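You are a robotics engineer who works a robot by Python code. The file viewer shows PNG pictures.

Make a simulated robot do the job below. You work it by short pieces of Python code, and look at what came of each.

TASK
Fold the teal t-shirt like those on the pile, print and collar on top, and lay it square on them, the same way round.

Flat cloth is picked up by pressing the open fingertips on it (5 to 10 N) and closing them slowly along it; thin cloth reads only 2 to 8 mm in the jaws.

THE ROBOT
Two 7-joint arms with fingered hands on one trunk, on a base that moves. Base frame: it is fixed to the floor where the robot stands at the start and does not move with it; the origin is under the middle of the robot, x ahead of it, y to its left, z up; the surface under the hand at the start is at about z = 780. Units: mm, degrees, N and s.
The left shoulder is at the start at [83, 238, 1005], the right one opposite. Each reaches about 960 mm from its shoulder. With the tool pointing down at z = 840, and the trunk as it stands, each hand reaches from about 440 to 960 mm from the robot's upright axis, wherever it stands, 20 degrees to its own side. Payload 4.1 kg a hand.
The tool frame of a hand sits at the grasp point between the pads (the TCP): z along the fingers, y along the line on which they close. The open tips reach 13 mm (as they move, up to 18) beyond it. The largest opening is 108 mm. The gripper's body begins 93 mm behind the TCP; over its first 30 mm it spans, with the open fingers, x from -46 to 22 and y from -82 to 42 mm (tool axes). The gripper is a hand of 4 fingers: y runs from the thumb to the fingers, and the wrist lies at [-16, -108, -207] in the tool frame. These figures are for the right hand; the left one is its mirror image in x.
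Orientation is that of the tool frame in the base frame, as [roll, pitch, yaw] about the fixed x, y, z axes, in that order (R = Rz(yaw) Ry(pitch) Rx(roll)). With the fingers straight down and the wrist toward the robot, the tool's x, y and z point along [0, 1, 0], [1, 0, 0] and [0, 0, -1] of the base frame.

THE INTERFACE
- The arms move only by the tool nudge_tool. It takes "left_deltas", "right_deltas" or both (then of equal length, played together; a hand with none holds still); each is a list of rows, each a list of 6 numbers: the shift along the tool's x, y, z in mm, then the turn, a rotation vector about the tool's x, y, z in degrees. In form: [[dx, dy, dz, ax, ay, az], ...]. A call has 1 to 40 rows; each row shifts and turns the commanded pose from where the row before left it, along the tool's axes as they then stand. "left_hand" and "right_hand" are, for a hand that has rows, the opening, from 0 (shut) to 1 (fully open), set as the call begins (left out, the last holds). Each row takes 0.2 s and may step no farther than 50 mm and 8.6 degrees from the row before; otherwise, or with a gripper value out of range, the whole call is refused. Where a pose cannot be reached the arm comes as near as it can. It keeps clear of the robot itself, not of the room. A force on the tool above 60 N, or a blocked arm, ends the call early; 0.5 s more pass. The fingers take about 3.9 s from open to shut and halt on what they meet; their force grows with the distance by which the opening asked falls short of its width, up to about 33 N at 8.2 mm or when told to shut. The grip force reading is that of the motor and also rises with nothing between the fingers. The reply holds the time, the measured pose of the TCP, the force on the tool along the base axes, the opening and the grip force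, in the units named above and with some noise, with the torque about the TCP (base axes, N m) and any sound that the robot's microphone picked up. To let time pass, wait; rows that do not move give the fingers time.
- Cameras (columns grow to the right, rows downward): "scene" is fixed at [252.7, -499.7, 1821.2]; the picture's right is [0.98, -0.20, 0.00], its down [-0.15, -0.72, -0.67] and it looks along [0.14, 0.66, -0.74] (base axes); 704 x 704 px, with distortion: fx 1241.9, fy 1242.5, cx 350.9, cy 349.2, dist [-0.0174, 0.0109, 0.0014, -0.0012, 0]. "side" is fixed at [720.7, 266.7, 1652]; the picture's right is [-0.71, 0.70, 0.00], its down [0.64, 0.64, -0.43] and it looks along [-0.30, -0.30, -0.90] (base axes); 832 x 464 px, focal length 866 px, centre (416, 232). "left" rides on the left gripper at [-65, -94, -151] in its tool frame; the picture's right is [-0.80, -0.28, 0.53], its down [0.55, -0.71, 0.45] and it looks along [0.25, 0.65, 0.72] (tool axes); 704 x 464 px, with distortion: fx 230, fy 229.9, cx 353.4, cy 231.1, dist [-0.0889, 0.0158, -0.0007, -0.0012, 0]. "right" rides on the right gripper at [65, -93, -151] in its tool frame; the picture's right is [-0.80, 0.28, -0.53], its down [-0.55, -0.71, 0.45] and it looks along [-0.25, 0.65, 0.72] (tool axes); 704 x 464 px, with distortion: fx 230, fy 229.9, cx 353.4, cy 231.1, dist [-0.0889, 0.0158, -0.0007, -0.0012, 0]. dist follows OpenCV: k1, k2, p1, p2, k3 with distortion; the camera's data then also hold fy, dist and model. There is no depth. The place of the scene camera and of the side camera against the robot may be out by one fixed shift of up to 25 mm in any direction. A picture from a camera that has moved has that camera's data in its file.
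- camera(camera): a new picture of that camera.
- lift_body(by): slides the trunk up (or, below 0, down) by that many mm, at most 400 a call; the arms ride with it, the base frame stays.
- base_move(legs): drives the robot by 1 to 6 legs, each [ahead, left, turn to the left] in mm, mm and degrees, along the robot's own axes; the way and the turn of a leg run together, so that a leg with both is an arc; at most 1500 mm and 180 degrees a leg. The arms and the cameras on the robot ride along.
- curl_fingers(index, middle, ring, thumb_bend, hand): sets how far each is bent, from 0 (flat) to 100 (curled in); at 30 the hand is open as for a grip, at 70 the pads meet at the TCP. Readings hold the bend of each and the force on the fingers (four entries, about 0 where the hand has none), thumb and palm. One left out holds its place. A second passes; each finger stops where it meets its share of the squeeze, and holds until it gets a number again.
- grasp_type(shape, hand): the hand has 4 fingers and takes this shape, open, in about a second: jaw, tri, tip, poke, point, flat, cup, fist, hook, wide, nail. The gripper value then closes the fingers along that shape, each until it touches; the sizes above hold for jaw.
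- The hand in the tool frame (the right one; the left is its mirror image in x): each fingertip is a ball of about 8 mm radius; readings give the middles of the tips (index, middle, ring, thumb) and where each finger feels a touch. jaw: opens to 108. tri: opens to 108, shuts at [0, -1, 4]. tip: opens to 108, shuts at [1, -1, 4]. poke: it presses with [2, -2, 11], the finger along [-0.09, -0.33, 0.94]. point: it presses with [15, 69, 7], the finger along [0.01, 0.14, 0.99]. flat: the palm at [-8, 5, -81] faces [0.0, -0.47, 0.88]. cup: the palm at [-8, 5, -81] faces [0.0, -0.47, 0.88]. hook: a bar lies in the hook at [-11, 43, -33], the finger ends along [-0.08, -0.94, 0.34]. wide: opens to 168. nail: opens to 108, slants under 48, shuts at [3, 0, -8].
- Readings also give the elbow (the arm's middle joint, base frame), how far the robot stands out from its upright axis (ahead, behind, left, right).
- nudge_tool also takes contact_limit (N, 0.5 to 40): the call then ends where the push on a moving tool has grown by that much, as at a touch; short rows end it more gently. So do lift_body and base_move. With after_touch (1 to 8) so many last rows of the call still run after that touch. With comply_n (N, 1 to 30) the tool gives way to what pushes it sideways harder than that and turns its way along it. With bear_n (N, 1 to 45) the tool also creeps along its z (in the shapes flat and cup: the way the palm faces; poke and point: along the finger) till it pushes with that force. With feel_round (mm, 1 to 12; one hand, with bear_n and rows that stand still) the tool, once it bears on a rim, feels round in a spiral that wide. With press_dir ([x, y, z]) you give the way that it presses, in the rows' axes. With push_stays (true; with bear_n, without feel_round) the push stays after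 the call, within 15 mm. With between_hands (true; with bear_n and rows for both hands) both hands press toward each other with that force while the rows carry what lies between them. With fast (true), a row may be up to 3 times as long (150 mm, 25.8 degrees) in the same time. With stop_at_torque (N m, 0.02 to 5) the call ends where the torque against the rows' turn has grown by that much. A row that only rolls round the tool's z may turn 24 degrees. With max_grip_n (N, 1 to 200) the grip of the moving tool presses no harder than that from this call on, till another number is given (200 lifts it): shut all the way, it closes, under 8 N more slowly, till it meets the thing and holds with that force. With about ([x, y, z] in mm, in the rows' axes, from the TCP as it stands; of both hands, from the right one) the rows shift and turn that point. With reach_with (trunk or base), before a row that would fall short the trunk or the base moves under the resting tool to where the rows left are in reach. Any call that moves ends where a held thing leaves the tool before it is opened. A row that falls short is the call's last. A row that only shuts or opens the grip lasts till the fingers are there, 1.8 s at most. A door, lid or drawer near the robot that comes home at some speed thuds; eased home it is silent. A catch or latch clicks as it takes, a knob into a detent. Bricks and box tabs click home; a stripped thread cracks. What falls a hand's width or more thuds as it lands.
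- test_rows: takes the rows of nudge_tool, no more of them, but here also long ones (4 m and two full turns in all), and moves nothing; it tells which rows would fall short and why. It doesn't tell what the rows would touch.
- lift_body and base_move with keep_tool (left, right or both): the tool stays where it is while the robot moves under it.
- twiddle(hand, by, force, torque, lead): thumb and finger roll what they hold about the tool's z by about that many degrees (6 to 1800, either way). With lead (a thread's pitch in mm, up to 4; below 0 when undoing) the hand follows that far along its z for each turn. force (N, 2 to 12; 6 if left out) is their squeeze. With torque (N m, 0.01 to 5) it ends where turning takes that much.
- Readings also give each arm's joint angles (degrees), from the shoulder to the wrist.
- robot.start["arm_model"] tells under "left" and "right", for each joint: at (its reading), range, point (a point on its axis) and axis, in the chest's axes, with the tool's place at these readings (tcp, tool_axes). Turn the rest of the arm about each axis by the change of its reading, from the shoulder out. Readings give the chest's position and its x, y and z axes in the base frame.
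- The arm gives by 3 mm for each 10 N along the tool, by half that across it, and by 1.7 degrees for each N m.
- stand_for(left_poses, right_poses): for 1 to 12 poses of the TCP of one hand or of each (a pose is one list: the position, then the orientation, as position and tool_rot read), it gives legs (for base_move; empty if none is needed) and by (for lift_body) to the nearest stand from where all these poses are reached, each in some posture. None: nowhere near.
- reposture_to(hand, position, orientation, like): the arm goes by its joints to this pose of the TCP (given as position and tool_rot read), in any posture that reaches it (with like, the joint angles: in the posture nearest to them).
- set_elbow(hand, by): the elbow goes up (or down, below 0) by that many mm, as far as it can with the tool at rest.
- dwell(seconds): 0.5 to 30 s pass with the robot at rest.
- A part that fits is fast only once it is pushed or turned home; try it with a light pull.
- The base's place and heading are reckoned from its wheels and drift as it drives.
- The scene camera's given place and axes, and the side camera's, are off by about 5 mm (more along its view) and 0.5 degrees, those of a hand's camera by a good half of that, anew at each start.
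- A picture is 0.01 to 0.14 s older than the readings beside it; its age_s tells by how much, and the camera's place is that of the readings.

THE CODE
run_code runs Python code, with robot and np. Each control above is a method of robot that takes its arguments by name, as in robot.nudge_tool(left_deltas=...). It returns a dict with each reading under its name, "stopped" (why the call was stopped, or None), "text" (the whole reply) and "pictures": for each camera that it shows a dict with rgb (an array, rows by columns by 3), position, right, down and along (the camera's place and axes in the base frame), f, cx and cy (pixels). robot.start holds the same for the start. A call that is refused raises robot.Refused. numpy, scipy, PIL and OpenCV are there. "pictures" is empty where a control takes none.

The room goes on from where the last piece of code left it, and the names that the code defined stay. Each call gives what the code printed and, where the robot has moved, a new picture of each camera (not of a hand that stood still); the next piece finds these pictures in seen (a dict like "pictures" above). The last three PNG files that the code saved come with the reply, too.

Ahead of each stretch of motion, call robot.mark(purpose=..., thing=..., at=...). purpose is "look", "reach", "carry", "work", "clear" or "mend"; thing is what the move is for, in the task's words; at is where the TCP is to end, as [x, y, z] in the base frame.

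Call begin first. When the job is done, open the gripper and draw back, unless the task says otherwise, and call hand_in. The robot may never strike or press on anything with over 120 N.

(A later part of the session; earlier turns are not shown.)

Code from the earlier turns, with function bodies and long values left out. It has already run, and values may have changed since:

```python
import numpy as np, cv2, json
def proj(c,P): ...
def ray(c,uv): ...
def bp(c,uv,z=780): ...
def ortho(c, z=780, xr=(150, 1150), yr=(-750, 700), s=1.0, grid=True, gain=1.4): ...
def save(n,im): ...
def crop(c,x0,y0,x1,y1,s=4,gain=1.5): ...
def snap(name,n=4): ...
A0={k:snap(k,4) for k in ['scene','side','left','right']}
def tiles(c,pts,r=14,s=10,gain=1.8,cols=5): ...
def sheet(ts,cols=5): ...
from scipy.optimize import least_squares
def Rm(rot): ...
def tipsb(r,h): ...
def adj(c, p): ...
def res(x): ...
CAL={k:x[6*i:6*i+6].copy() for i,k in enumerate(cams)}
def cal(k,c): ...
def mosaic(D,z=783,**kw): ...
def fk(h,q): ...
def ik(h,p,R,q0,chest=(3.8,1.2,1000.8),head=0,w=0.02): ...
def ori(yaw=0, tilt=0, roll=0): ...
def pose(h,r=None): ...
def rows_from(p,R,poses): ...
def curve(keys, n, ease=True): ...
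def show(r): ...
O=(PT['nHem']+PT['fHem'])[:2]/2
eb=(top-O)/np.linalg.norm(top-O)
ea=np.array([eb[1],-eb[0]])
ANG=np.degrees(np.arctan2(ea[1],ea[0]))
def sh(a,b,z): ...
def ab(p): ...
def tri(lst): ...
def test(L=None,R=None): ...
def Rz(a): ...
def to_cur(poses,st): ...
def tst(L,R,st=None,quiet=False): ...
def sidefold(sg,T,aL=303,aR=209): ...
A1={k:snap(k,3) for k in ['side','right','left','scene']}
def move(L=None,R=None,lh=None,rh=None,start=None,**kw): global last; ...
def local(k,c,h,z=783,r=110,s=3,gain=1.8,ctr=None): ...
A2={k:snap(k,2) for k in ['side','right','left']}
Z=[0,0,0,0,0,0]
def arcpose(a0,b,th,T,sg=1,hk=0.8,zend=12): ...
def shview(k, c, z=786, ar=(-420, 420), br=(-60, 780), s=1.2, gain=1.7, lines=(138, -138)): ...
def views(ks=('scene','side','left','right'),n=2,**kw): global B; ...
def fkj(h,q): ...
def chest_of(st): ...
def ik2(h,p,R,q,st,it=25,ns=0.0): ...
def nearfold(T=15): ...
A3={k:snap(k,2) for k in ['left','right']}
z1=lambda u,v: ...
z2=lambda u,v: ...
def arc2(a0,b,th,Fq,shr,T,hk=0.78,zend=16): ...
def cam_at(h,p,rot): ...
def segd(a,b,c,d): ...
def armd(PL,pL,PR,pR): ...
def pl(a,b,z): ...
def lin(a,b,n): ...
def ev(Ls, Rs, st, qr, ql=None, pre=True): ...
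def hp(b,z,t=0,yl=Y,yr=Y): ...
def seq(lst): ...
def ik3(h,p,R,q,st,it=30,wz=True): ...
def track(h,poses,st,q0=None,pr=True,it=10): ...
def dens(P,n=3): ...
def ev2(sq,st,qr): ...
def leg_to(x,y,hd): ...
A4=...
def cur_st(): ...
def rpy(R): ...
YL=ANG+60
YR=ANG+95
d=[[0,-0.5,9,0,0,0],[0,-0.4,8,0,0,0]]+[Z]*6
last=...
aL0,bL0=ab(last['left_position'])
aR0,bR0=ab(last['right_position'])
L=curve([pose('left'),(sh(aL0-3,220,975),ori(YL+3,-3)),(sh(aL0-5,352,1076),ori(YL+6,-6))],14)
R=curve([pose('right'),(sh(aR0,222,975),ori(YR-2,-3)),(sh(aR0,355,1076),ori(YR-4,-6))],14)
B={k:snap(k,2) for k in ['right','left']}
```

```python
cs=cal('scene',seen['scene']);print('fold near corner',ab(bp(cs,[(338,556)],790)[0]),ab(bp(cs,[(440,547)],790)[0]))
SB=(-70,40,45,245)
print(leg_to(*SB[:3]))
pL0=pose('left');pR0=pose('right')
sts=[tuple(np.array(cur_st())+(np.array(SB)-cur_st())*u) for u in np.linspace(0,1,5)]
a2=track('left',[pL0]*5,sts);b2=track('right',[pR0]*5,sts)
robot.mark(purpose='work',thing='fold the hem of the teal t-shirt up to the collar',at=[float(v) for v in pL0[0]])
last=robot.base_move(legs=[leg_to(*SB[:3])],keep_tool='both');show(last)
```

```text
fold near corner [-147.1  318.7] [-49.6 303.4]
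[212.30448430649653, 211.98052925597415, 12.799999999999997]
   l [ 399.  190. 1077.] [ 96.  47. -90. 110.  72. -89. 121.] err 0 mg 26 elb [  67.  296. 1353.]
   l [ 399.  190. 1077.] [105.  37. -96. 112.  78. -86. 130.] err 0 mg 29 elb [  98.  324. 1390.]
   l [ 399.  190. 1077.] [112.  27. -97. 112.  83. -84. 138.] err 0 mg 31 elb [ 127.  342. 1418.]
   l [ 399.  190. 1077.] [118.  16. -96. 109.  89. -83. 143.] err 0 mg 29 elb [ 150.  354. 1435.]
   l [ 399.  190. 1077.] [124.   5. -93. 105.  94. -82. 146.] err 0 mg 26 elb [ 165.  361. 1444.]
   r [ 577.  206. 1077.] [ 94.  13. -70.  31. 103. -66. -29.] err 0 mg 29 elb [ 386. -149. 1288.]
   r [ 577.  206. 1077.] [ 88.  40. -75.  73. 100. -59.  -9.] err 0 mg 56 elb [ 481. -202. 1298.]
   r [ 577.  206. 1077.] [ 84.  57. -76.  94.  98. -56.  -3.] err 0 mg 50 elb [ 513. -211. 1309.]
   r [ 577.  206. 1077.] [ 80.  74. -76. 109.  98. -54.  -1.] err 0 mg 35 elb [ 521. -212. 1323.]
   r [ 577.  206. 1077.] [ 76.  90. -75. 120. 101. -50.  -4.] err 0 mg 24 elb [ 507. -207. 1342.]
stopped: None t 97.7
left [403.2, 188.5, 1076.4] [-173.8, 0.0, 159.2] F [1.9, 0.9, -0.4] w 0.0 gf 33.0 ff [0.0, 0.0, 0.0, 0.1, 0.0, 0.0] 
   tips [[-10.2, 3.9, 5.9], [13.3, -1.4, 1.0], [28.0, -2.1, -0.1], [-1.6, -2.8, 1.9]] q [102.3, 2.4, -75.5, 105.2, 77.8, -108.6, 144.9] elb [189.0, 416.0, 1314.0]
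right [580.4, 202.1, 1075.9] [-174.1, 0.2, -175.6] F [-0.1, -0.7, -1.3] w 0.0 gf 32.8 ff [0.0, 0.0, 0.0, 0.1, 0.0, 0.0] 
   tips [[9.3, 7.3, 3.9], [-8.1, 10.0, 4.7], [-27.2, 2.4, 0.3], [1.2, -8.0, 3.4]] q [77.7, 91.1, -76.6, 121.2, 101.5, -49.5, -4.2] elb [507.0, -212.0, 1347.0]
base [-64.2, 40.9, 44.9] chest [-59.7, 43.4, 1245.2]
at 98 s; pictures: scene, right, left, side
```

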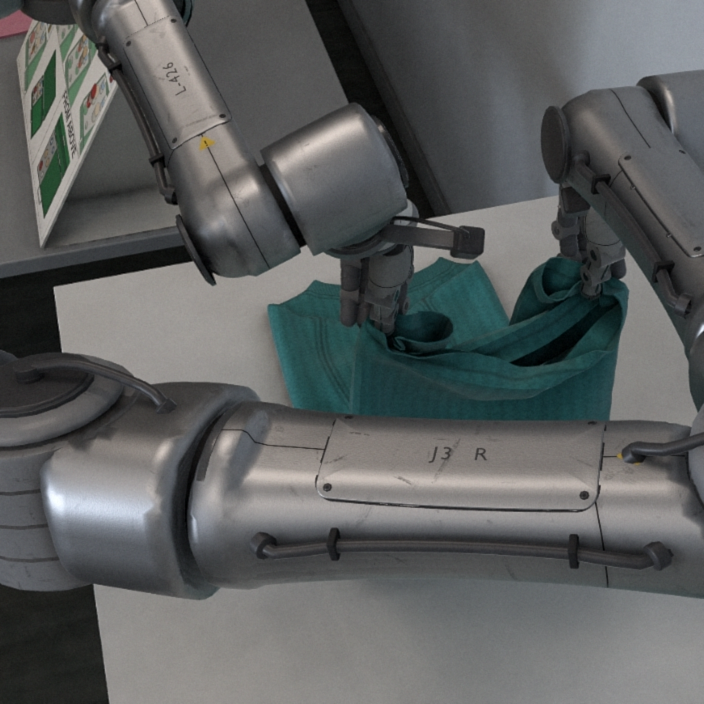

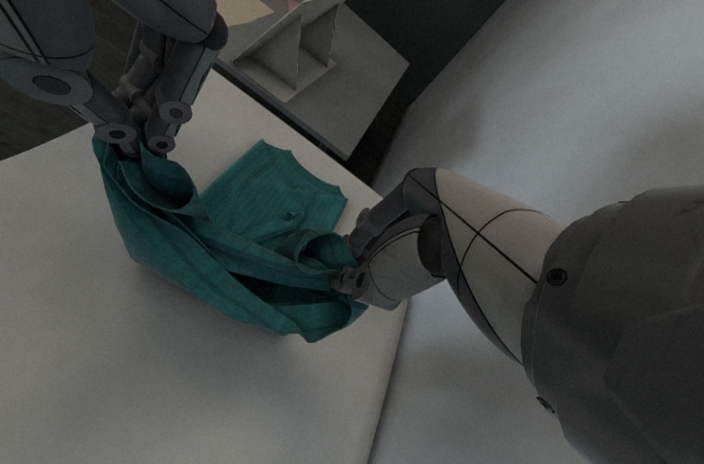

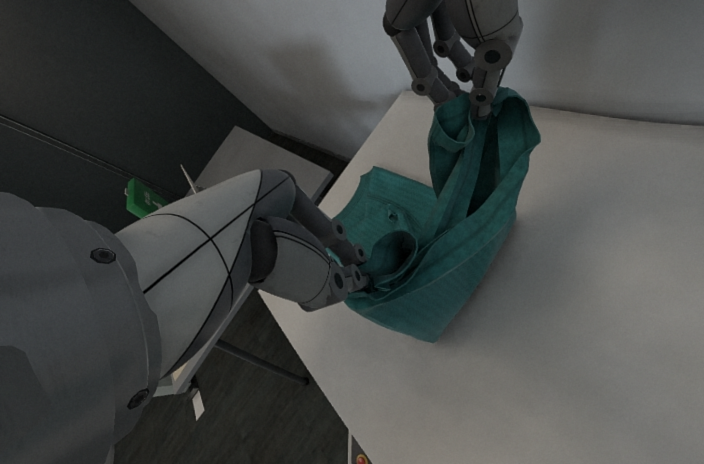

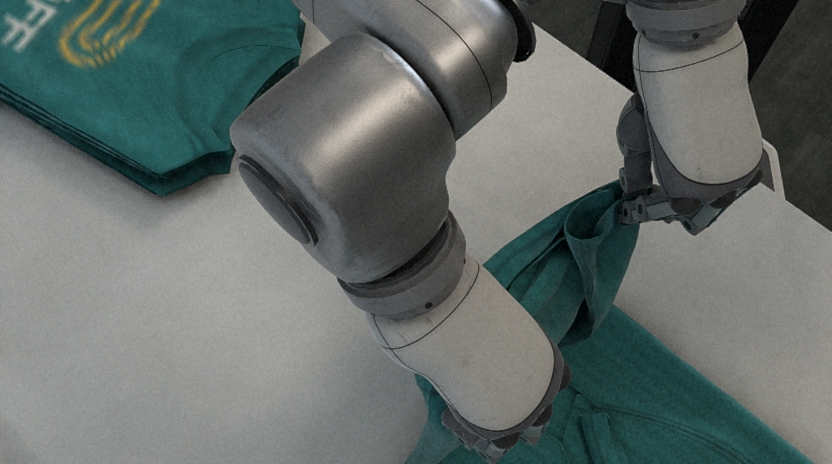

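```python
DR=np.zeros(3) # odom -> world: rotate by DR[2] about (450,200), then shift
CEN=np.array([450,200,0.])
def o2w(p,D=None):
    D=DR if D is None else D
    return Rz(D[2])@(np.array(p,float)-CEN)+CEN+np.array([D[0],D[1],0])
def w2o(p): return Rz(-DR[2])@(np.array(p,float)-CEN-np.array([DR[0],DR[1],0]))+CEN
def cal(k,c,D=None):
    c=adj(c,CAL[k]);D=c.get('DR',DR) if D is None else D
    if k in ('left','right'):
        c['position']=o2w(c['position'],D)
        for n in ('right','down','along'): c[n]=Rz(D[2])@c[n]
    return c
for Dct in (A0,A1,A2,A3,A4):
    for k in Dct: Dct[k]['DR']=np.zeros(3)
def pose(h,r=None):
    r=r or last;return o2w(r[h+'_position']),Rz(DR[2])@Rm(r[h+'_tool_rot'])
def tipsb(r,h):
    p,R=pose(h,r);return p+np.array(r[h+'_fingertips'])@R.T
def cur_st():
    c=last['robot x, y, heading'];p=o2w([c[0],c[1],0]);return (p[0],p[1],c[2]+DR[2],last['chest position'][2]-1000.8)
def leg_to(x,y,hd):
    c=cur_st();ph=hd-c[2];D=np.array([x-c[0],y-c[1],0])
    k=1 if abs(ph)<0.5 else np.radians(ph/2)/np.sin(np.radians(ph/2))
    v=Rz(-c[2]-ph/2)@D*k;return [float(v[0]),float(v[1]),float(ph)]
def to_cur(poses,st):
    bx,by,hd,dz=st;c=cur_st();M=Rz(c[2]-hd)
    return [(M@(p-np.array([bx,by,dz]))+np.array([c[0],c[1],c[3]]),M@R) for p,R in poses]
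def mk(purpose,thing,p): robot.mark(purpose=purpose,thing=thing,at=[float(v) for v in w2o(p)])
B={k:snap(k,3) for k in ['right','left','scene']}
o_s={'nSh':(268,304),'fSh':(477,261),'nCol':(315,280),'fCol':(441,257),'tab':(656,176.5)}
o_r={'nSh':(263,140),'fSh':(348,199),'nCol':(291,151),'fCol':(339,187)}
o_l={'fSh':(375,166),'fCol':(363,176),'tab':(406,89)}
save('t.png',sheet(tiles(B['scene'],o_s,r=10,s=12)+tiles(B['right'],o_r,r=10,s=12,gain=2.2)+tiles(B['left'],o_l,r=10,s=12,gain=2.2),6))
```

```text
at 109 s; pictures: t.png
```

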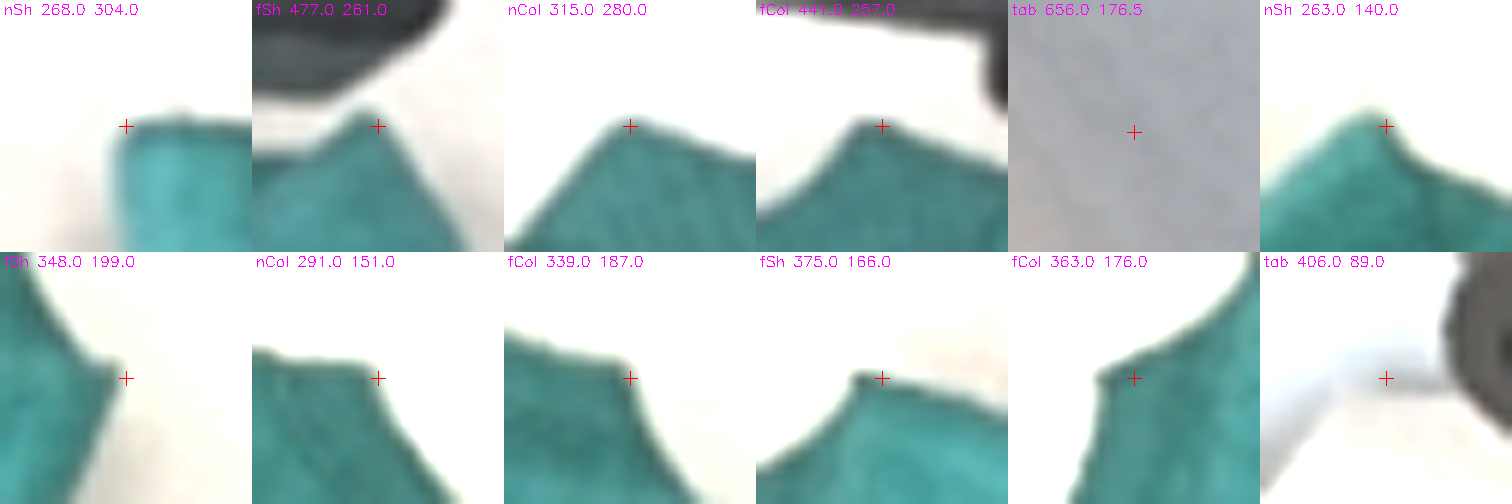

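```python
o_s={'nSh':(267.6,304.2),'fSh':(476,259.8),'nCol':(314.7,279.3),'fCol':(439.7,256.6)}
o_r={'nSh':(261.8,139),'fSh':(347.2,198.2),'nCol':(290.4,150.2),'fCol':(338.6,186.2)}
o_l={'fSh':(373,165.6),'fCol':(360,176)}
cs=cal('scene',B['scene']);Pw={'nSh':bp(cs,[o_s['nSh']],792)[0],'fSh':bp(cs,[o_s['fSh']],792)[0],'nCol':bp(cs,[o_s['nCol']],783)[0],'fCol':bp(cs,[o_s['fCol']],783)[0]}
def f(x):
    r=list(x[:3]/np.array([10,10,0.7]));P={n:x[3+3*i:6+3*i] for i,n in enumerate(Pw)}
    for n in Pw: r+=list((proj(cs,P[n])-o_s[n])/0.7)+[(P[n][2]-Pw[n][2])/(1.5 if 'Col' in n else 6)]
    for k,o in (('right',o_r),('left',o_l)):
        c=cal(k,B[k],x[:3])
        for n in o: r+=list((proj(c,P[n])-o[n])/0.7)
    return np.array(r)
s=least_squares(f,np.r_[0,0,0,np.concatenate(list(Pw.values()))]);print(s.x[:3].round(2),s.cost)
DR=s.x[:3].copy()
for i,n in enumerate(Pw): p=s.x[3+3*i:6+3*i];print(n,ab(p),p[2])
print(ab(pose('left')[0]),ab(pose('right')[0]),cur_st())
def yawof(h): R=pose(h)[1];return np.degrees(np.arctan2(R[1,1],R[0,1]))
print(yawof('left'),yawof('right'))
L=curve([pose('left'),(sh(-106,470,1000),ori(ANG+70,-12)),(sh(-107,570,900),ori(ANG+74,-18)),(sh(-108,622,845),ori(ANG+76,-22))],14)
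R=curve([pose('right'),(sh(76,470,1000),ori(ANG+90,-12)),(sh(76,570,900),ori(ANG+90,-18)),(sh(76,622,845),ori(ANG+90,-22))],14)
tst(L,R);a=track('left',L[1::3],cur_st());b=track('right',R[1::3],cur_st())
```

```text
[ 9.5 -4.4 -0.3] 1.6447953979829517
nSh [-143.1  664.9] 791.9594901070557
fSh [108.7 672. ] 793.2529066112776
nCol [-79.8 699.6] 782.7862748368186
fCol [ 72.8 698.5] 782.8843294395604
[-93.6 345.5] [ 84.1 348.4] (np.float64(-55.64318553431889), np.float64(39.642318395858105), np.float64(44.55289328943408), 244.4000000000001)
68.85289328943406 94.03222534282519
None every row is in reach
   l [ 407.  216. 1061.] [112.   8. -88. 108.  86. -91. 146.] err 0 mg 24 elb [ 184.  420. 1385.]
   l [ 396.  284. 1018.] [108.  16. -95. 111.  82. -83. 145.] err 0 mg 27 elb [ 160.  471. 1374.]
   l [390. 358. 954.] [  99.   22. -100.  109.   76.  -78.  141.] err 0 mg 31 elb [ 131.  525. 1324.]
   l [386. 419. 888.] [  92.   25. -104.  103.   72.  -71.  135.] err 0 mg 37 elb [ 107.  555. 1278.]
   l [383. 460. 845.] [  87.   26. -106.   97.   72.  -66.  129.] err 0 mg 41 elb [  92.  567. 1247.]
   r [ 585.  228. 1060.] [ 78.  85. -78. 119.  97. -50.   0.] err 0 mg 25 elb [ 532. -183. 1334.]
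   r [ 577.  296. 1017.] [ 78.  72. -81. 112.  90. -51.   7.] err 0 mg 32 elb [ 554. -106. 1306.]
   r [572. 368. 953.] [ 77.  57. -85.  98.  86. -53.   9.] err 0 mg 46 elb [ 556.  -13. 1266.]
   r [569. 430. 887.] [ 76.  43. -87.  81.  87. -54.   5.] err 0 mg 60 elb [ 533.   72. 1222.]
   r [567. 470. 845.] [ 75.  31. -87.  63.  89. -55.  -2.] err 0 mg 54 elb [ 498.  134. 1189.]
at 114 s; pictures: scene, side
```

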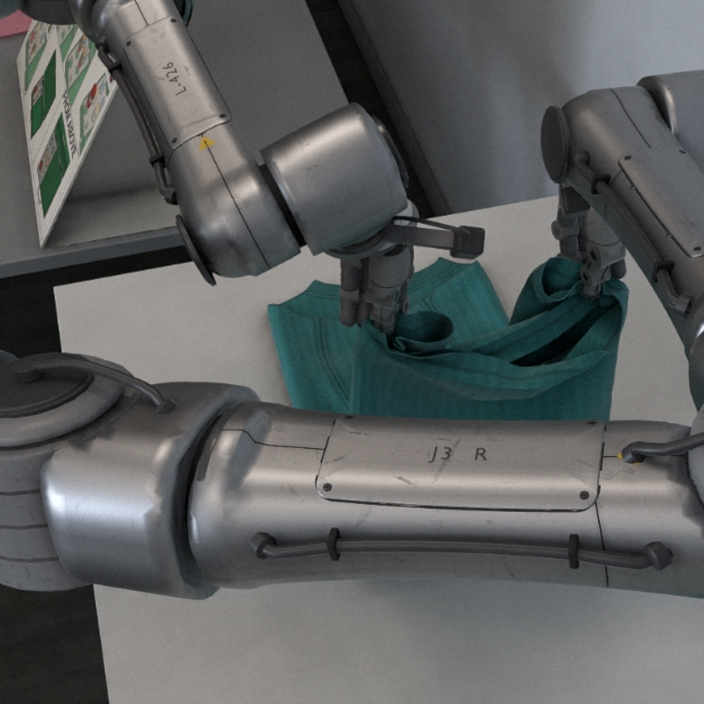

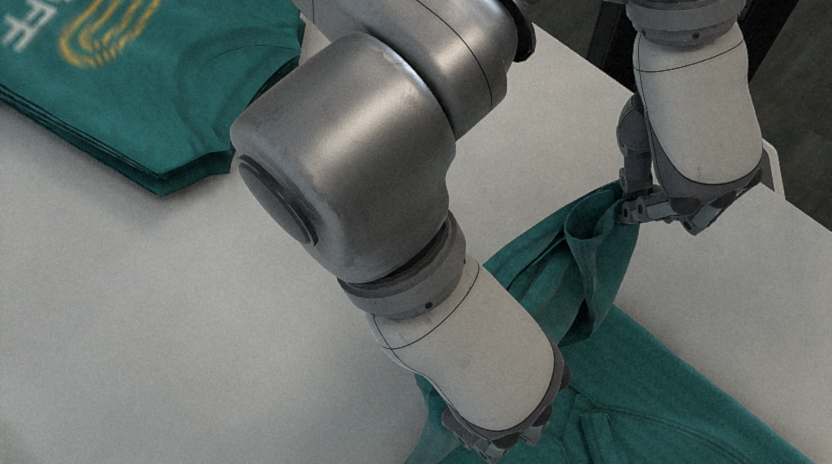

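```python
def arcb(a,th,r,yaw,t): return (sh(a,345+r*np.sin(np.radians(th)),795+r*np.cos(np.radians(th))),ori(yaw,t))
ths=np.array([2,6,11,17,23,30,37,44,51,58,64,70,74,77.])
L=[arcb(np.interp(t,[0,50],[-94,-109]),t,282+t/77*4,ANG+66+10*t/77,-6-16*t/77) for t in ths]
R=[arcb(np.interp(t,[0,50],[84,73]),t,283+t/77*4,ANG+90,-6-16*t/77) for t in ths]
mk('work','fold the hem of the teal t-shirt up to the collar',L[-1][0])
if 'every' in tst(L,R): move(L,R)
views(ar=(-240,200),br=(230,780),s=1.6,lines=(115,-146),z=795,gain=1.8)
```

```text
None every row is in reach
stopped: None t 120.2
left [371.1, 467.3, 859.0] [-158.0, -0.2, 169.4] F [0.9, -1.1, -0.2] w 0.0 gf 33.1 ff [0.0, 0.0, 0.0, 0.1, 0.0, 0.0] 
   tips [[-9.2, 5.5, 4.0], [13.3, -1.4, 1.0], [28.0, -2.1, -0.1], [-1.1, -1.5, 1.5]] q [80.5, 28.7, -95.0, 98.2, 67.2, -75.9, 126.2] elb [56.0, 583.0, 1213.0]
right [552.5, 477.9, 859.0] [-158.1, 0.0, -176.3] F [-0.2, -0.7, 0.3] w 0.0 gf 32.7 ff [0.1, 0.0, 0.1, 0.0, 0.0, 0.0] 
   tips [[8.8, 7.1, 3.6], [-8.1, 10.0, 4.7], [-27.2, 2.4, 0.3], [1.2, -8.0, 3.4]] q [76.8, 33.0, -87.0, 67.3, 89.2, -55.9, 0.7] elb [492.0, 133.0, 1201.0]
base [-64.2, 40.9, 44.9] chest [-60.3, 47.0, 1244.1]
at 120 s; pictures: scene, right, left, side, v.png
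```

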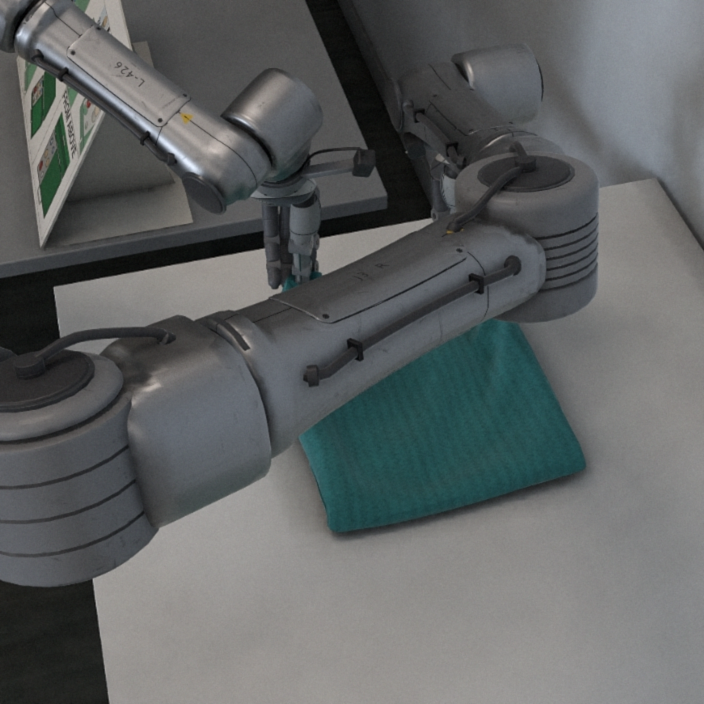

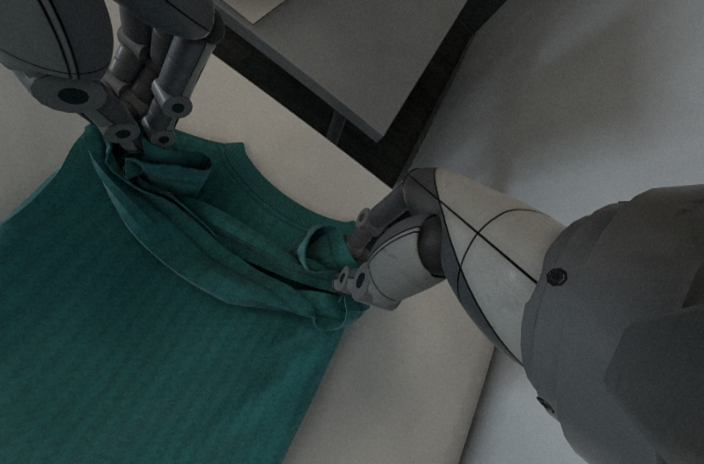

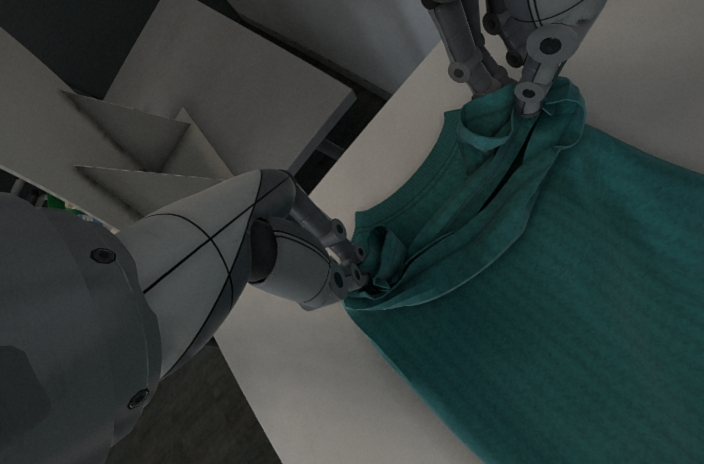

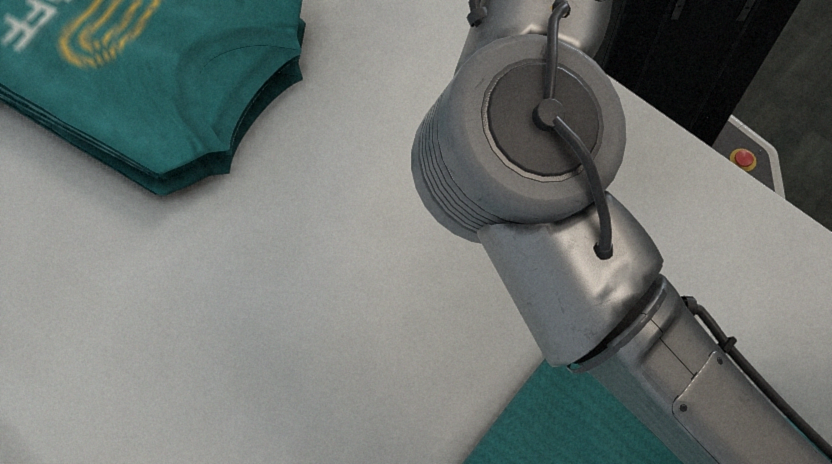

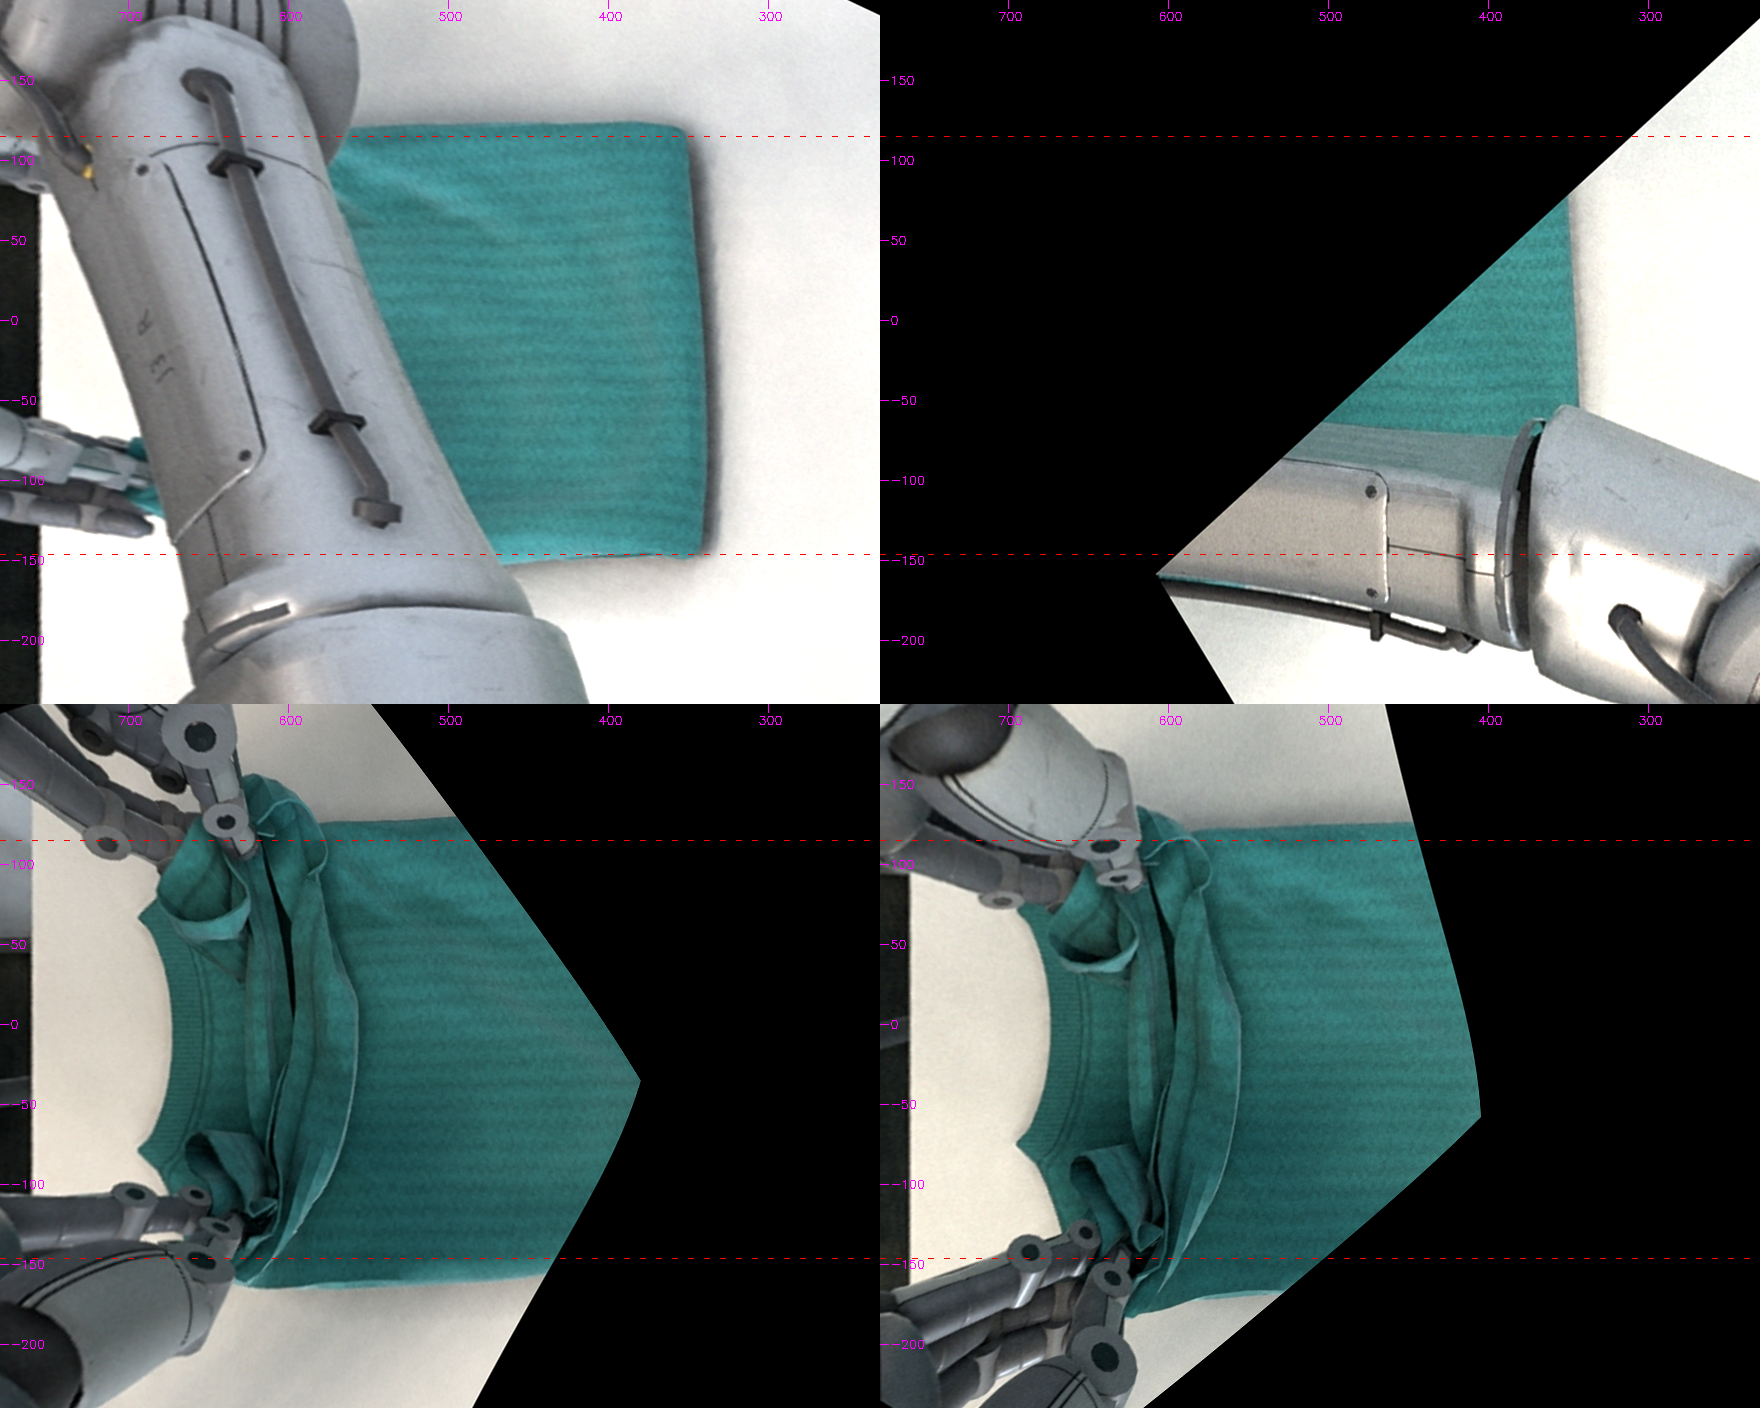

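```python
mk('work','lay the hem of the teal t-shirt on the shoulders and brush it flat',sh(-105,700,832))
L=curve([pose('left'),(sh(-106,630,826),ori(ANG+78,-14))],5)
R=curve([pose('right'),(sh(72,626,826),ori(ANG+90,-14))],5)
move(L,R)
L=curve([pose('left'),(sh(-102,649,824),ori(ANG+79,0))],7,ease=False);R=curve([pose('right'),(sh(72,645,824),ori(ANG+90,0))],7,ease=False)
L+=curve([L[-1],(sh(-100,680,827),ori(ANG+80,6)),(sh(-100,712,832),ori(ANG+80,10))],7,ease=False);R+=curve([R[-1],(sh(72,678,827),ori(ANG+90,6)),(sh(72,712,832),ori(ANG+88,10))],7,ease=False)
if last['stopped'] is None and 'every' in tst(L,R): move(L,R,0.42,0.42)
views(ar=(-240,200),br=(230,780),s=1.6,lines=(115,-146),z=805,gain=1.8)
```

```text
stopped: None t 122.0
left [373.9, 471.7, 826.5] [-166.0, 0.2, 171.7] F [1.7, 0.9, 0.8] w 0.0 gf 33.2 ff [0.0, 0.1, 0.0, 0.0, 0.0, 0.0] 
   tips [[-9.2, 5.5, 4.0], [13.3, -1.4, 1.0], [28.0, -2.1, -0.1], [-1.1, -1.5, 1.5]] q [78.7, 25.0, -99.2, 96.7, 58.4, -78.6, 133.9] elb [68.0, 569.0, 1191.0]
right [552.2, 478.4, 826.6] [-165.8, 0.0, -176.7] F [-0.9, -1.1, -0.7] w 0.0 gf 33.2 ff [0.0, 0.0, 0.1, 0.0, 0.1, 0.0] 
   tips [[8.8, 7.1, 3.6], [-8.1, 10.0, 4.7], [-27.2, 2.4, 0.3], [1.2, -8.0, 3.4]] q [71.9, 35.6, -86.2, 71.4, 83.7, -46.2, 3.1] elb [502.0, 106.0, 1177.0]
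base [-64.2, 40.9, 44.9] chest [-60.2, 46.7, 1244.1]
None every row is in reach
stopped: None t 126.1
left [375.0, 553.7, 831.3] [169.9, 0.0, 173.4] F [1.1, -0.2, -0.6] w 46.5 gf 0.1 ff [0.0, 0.0, 0.0, 0.0, 0.0, 0.1] 
   tips [[-7.8, 31.2, 3.3], [10.1, 30.3, 5.0], [28.3, 31.5, -0.3], [3.7, -31.2, 2.6]] q [81.1, 22.1, -110.4, 92.9, 44.5, -87.7, 142.9] elb [85.0, 557.0, 1196.0]
right [546.1, 563.5, 831.4] [170.0, -0.2, -178.4] F [-1.2, -0.1, 0.4] w 45.8 gf 0.1 ff [0.1, 0.0, 0.0, 0.0, 0.0, 0.0] 
   tips [[10.1, 31.1, 3.3], [-10.5, 30.1, 4.3], [-28.0, 31.0, 0.4], [-3.2, -31.3, 3.2]] q [65.5, 32.8, -80.7, 68.2, 73.3, -23.0, 6.4] elb [490.0, 102.0, 1133.9]
base [-64.2, 40.9, 44.9] chest [-60.2, 46.7, 1244.7]
at 126 s; pictures: scene, right, left, side, v.png
```

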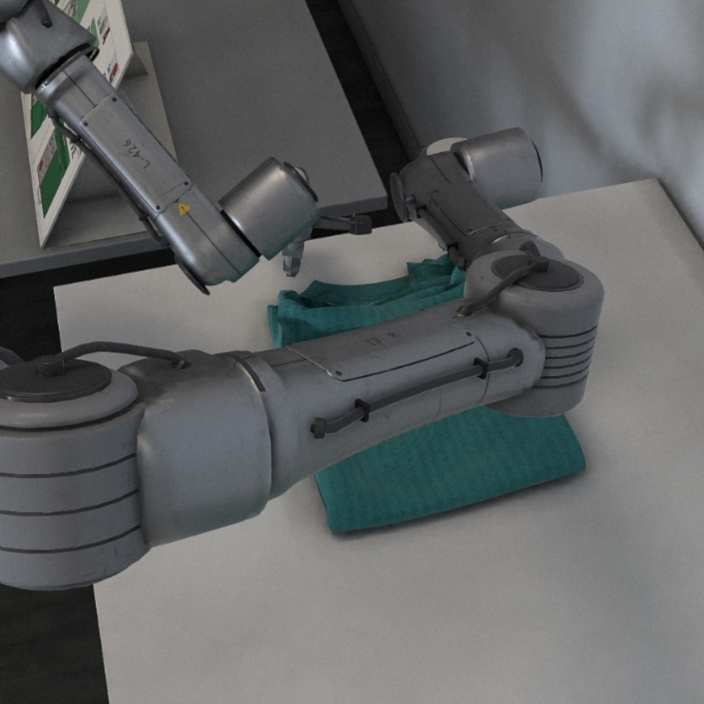

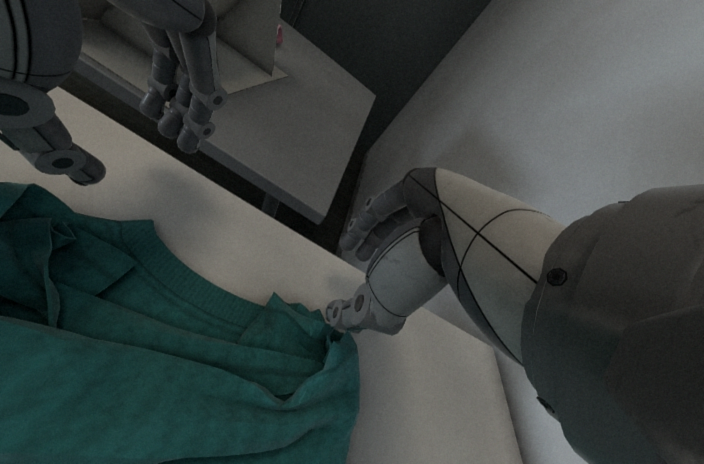

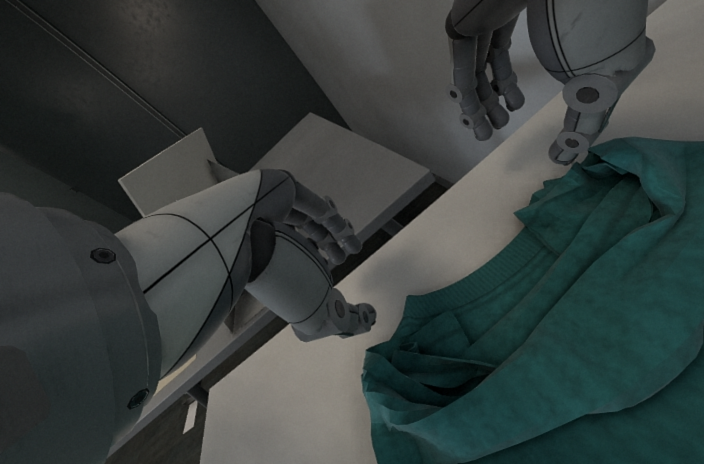

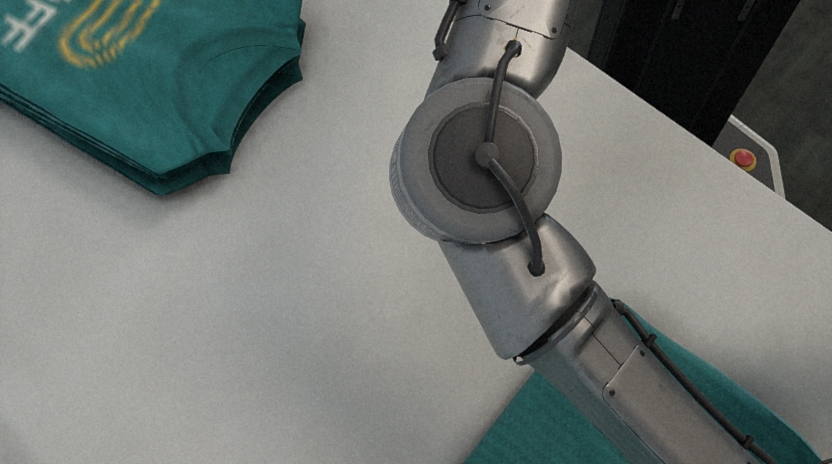

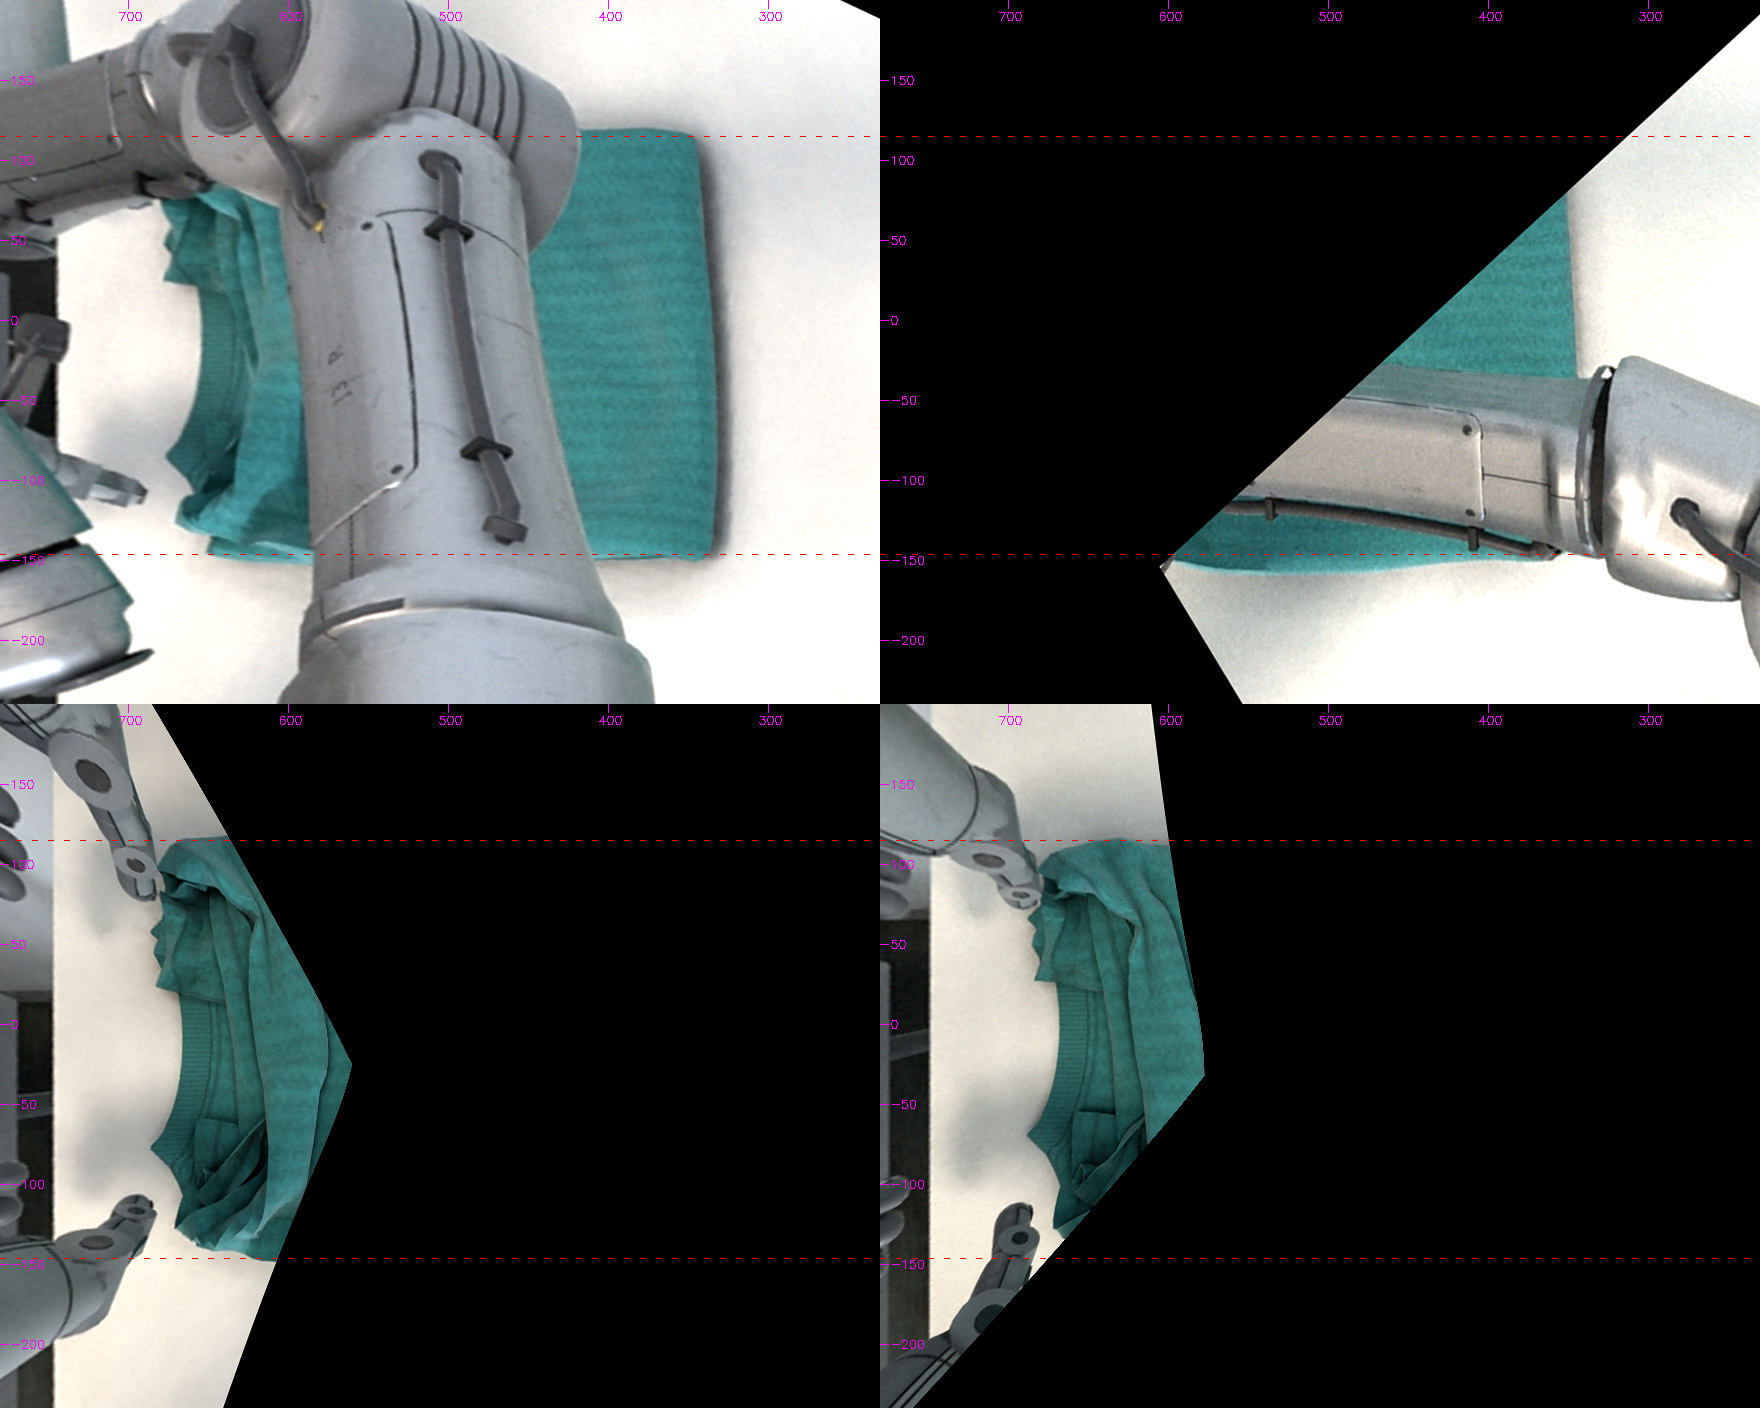

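```python
B={k:snap(k,4) for k in ['right','left','scene']}
save('c1.png',np.vstack([crop(B['right'],0,170,380,464,3,2.6),crop(B['left'],324,120,704,464,3,2.6)]))
def sweep(c1,c2,ar,br,zs,s=1.0,win=13):
    As=np.arange(ar[1],ar[0],-1/s);Bs=np.arange(br[1],br[0],-1/s);Bg,Ag=np.meshgrid(Bs,As);XY=O+Ag[...,None]*ea+Bg[...,None]*eb
    gs=[cv2.GaussianBlur(c['rgb'].astype(np.float32).mean(2),(0,0),0.7) for c in (c1,c2)];sc=[]
    for z in zs:
        P=np.concatenate([XY,np.full(Ag.shape+(1,),z)],-1);I=[];ok=np.ones(Ag.shape,bool)
        for c,g in zip((c1,c2),gs):
            uv=np.nan_to_num(proj(c,P),nan=-10).clip(-1e4,1e4).astype(np.float32)
            ok&=(uv[...,0]>1)&(uv[...,1]>1)&(uv[...,0]<g.shape[1]-2)&(uv[...,1]<g.shape[0]-2)
            i=np.log(cv2.remap(g,uv[...,0],uv[...,1],cv2.INTER_LINEAR)+5);I.append(i-cv2.GaussianBlur(i,(0,0),6))
        bl=lambda x:cv2.GaussianBlur(x,(0,0),win/2)
        n=bl(I[0]*I[1])/np.sqrt(bl(I[0]**2)*bl(I[1]**2)+1e-10);sc.append(np.where(ok,n,-1))
    sc=np.array(sc);return np.array(zs)[sc.argmax(0)],sc.max(0),As,Bs
zz,q,As,Bs=sweep(cal('left',B['left']),cal('right',B['right']),(-160,130),(560,720),np.arange(778,850,1.5))
print('    ',' '.join('%4d'%b for b in Bs[10::10]))
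for i in range(10,len(As),15): print('%4d'%As[i],' '.join(('%4d'%zz[i,j] if q[i,j]>0.6 else '   .') for j in range(10,len(Bs),10)))
```

```text
710  700  690  680  670  660  650  640  630  620  610  600  590  580  570
 120    .    .    .    .    .    .    .    .    .    .    .    .    .    .    .
 105    .    .    .    .  814  817    .    .    .    .    .    .    .    .    .
  90    .    .    .    .  814  818    .    .    .    .    .    .    .    .    .
  75  778  781  782    .    .    .    .  817    .    .    .    .    .    .    .
  60  784  785  787  793  800  799  796  817  814    .    .    .    .    .    .
  45  790  791  791  793  800  800  799  805  808  811    .    .    .    .    .
  30  791  793  791  790  787  787  787  793  803  806  781  778    .    .    .
  15  778  791  790  779  782  785  785  778  778  778  812  811  812    .    .
   0  778  778  778  778  779  779  778  778  778  778  812  833    .    .    .
 -15  778  778  778  778  779  779  778  778  794  794  809    .    .    .    .
 -30  778  778  778  778  779  778  778  781  793  821  815    .  793    .    .
 -45  778  778  778  778  779  778  781  785  790  791    .    .    .    .    .
 -60  778  778  778  779  788  791  790  788  785  785    .    .    .    .    .
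 -75  778  778  778  781  782  788    .    .    .    .    .    .    .    .    .
 -90  781  782  782  781  781    .    .    .  793    .    .    .    .    .    .
-105  818  820  782  788  794    .    .    .    .    .    .    .    .    .    .
-120    .    .  778  787  793    .    .    .    .    .    .    .    .    .    .
-135    .    .    .    .    .    .    .    .    .    .    .    .    .    .    .
-150    .    .    .    .    .    .    .    .    .    .    .    .    .    .    .
at 126 s; pictures: c1.png
```

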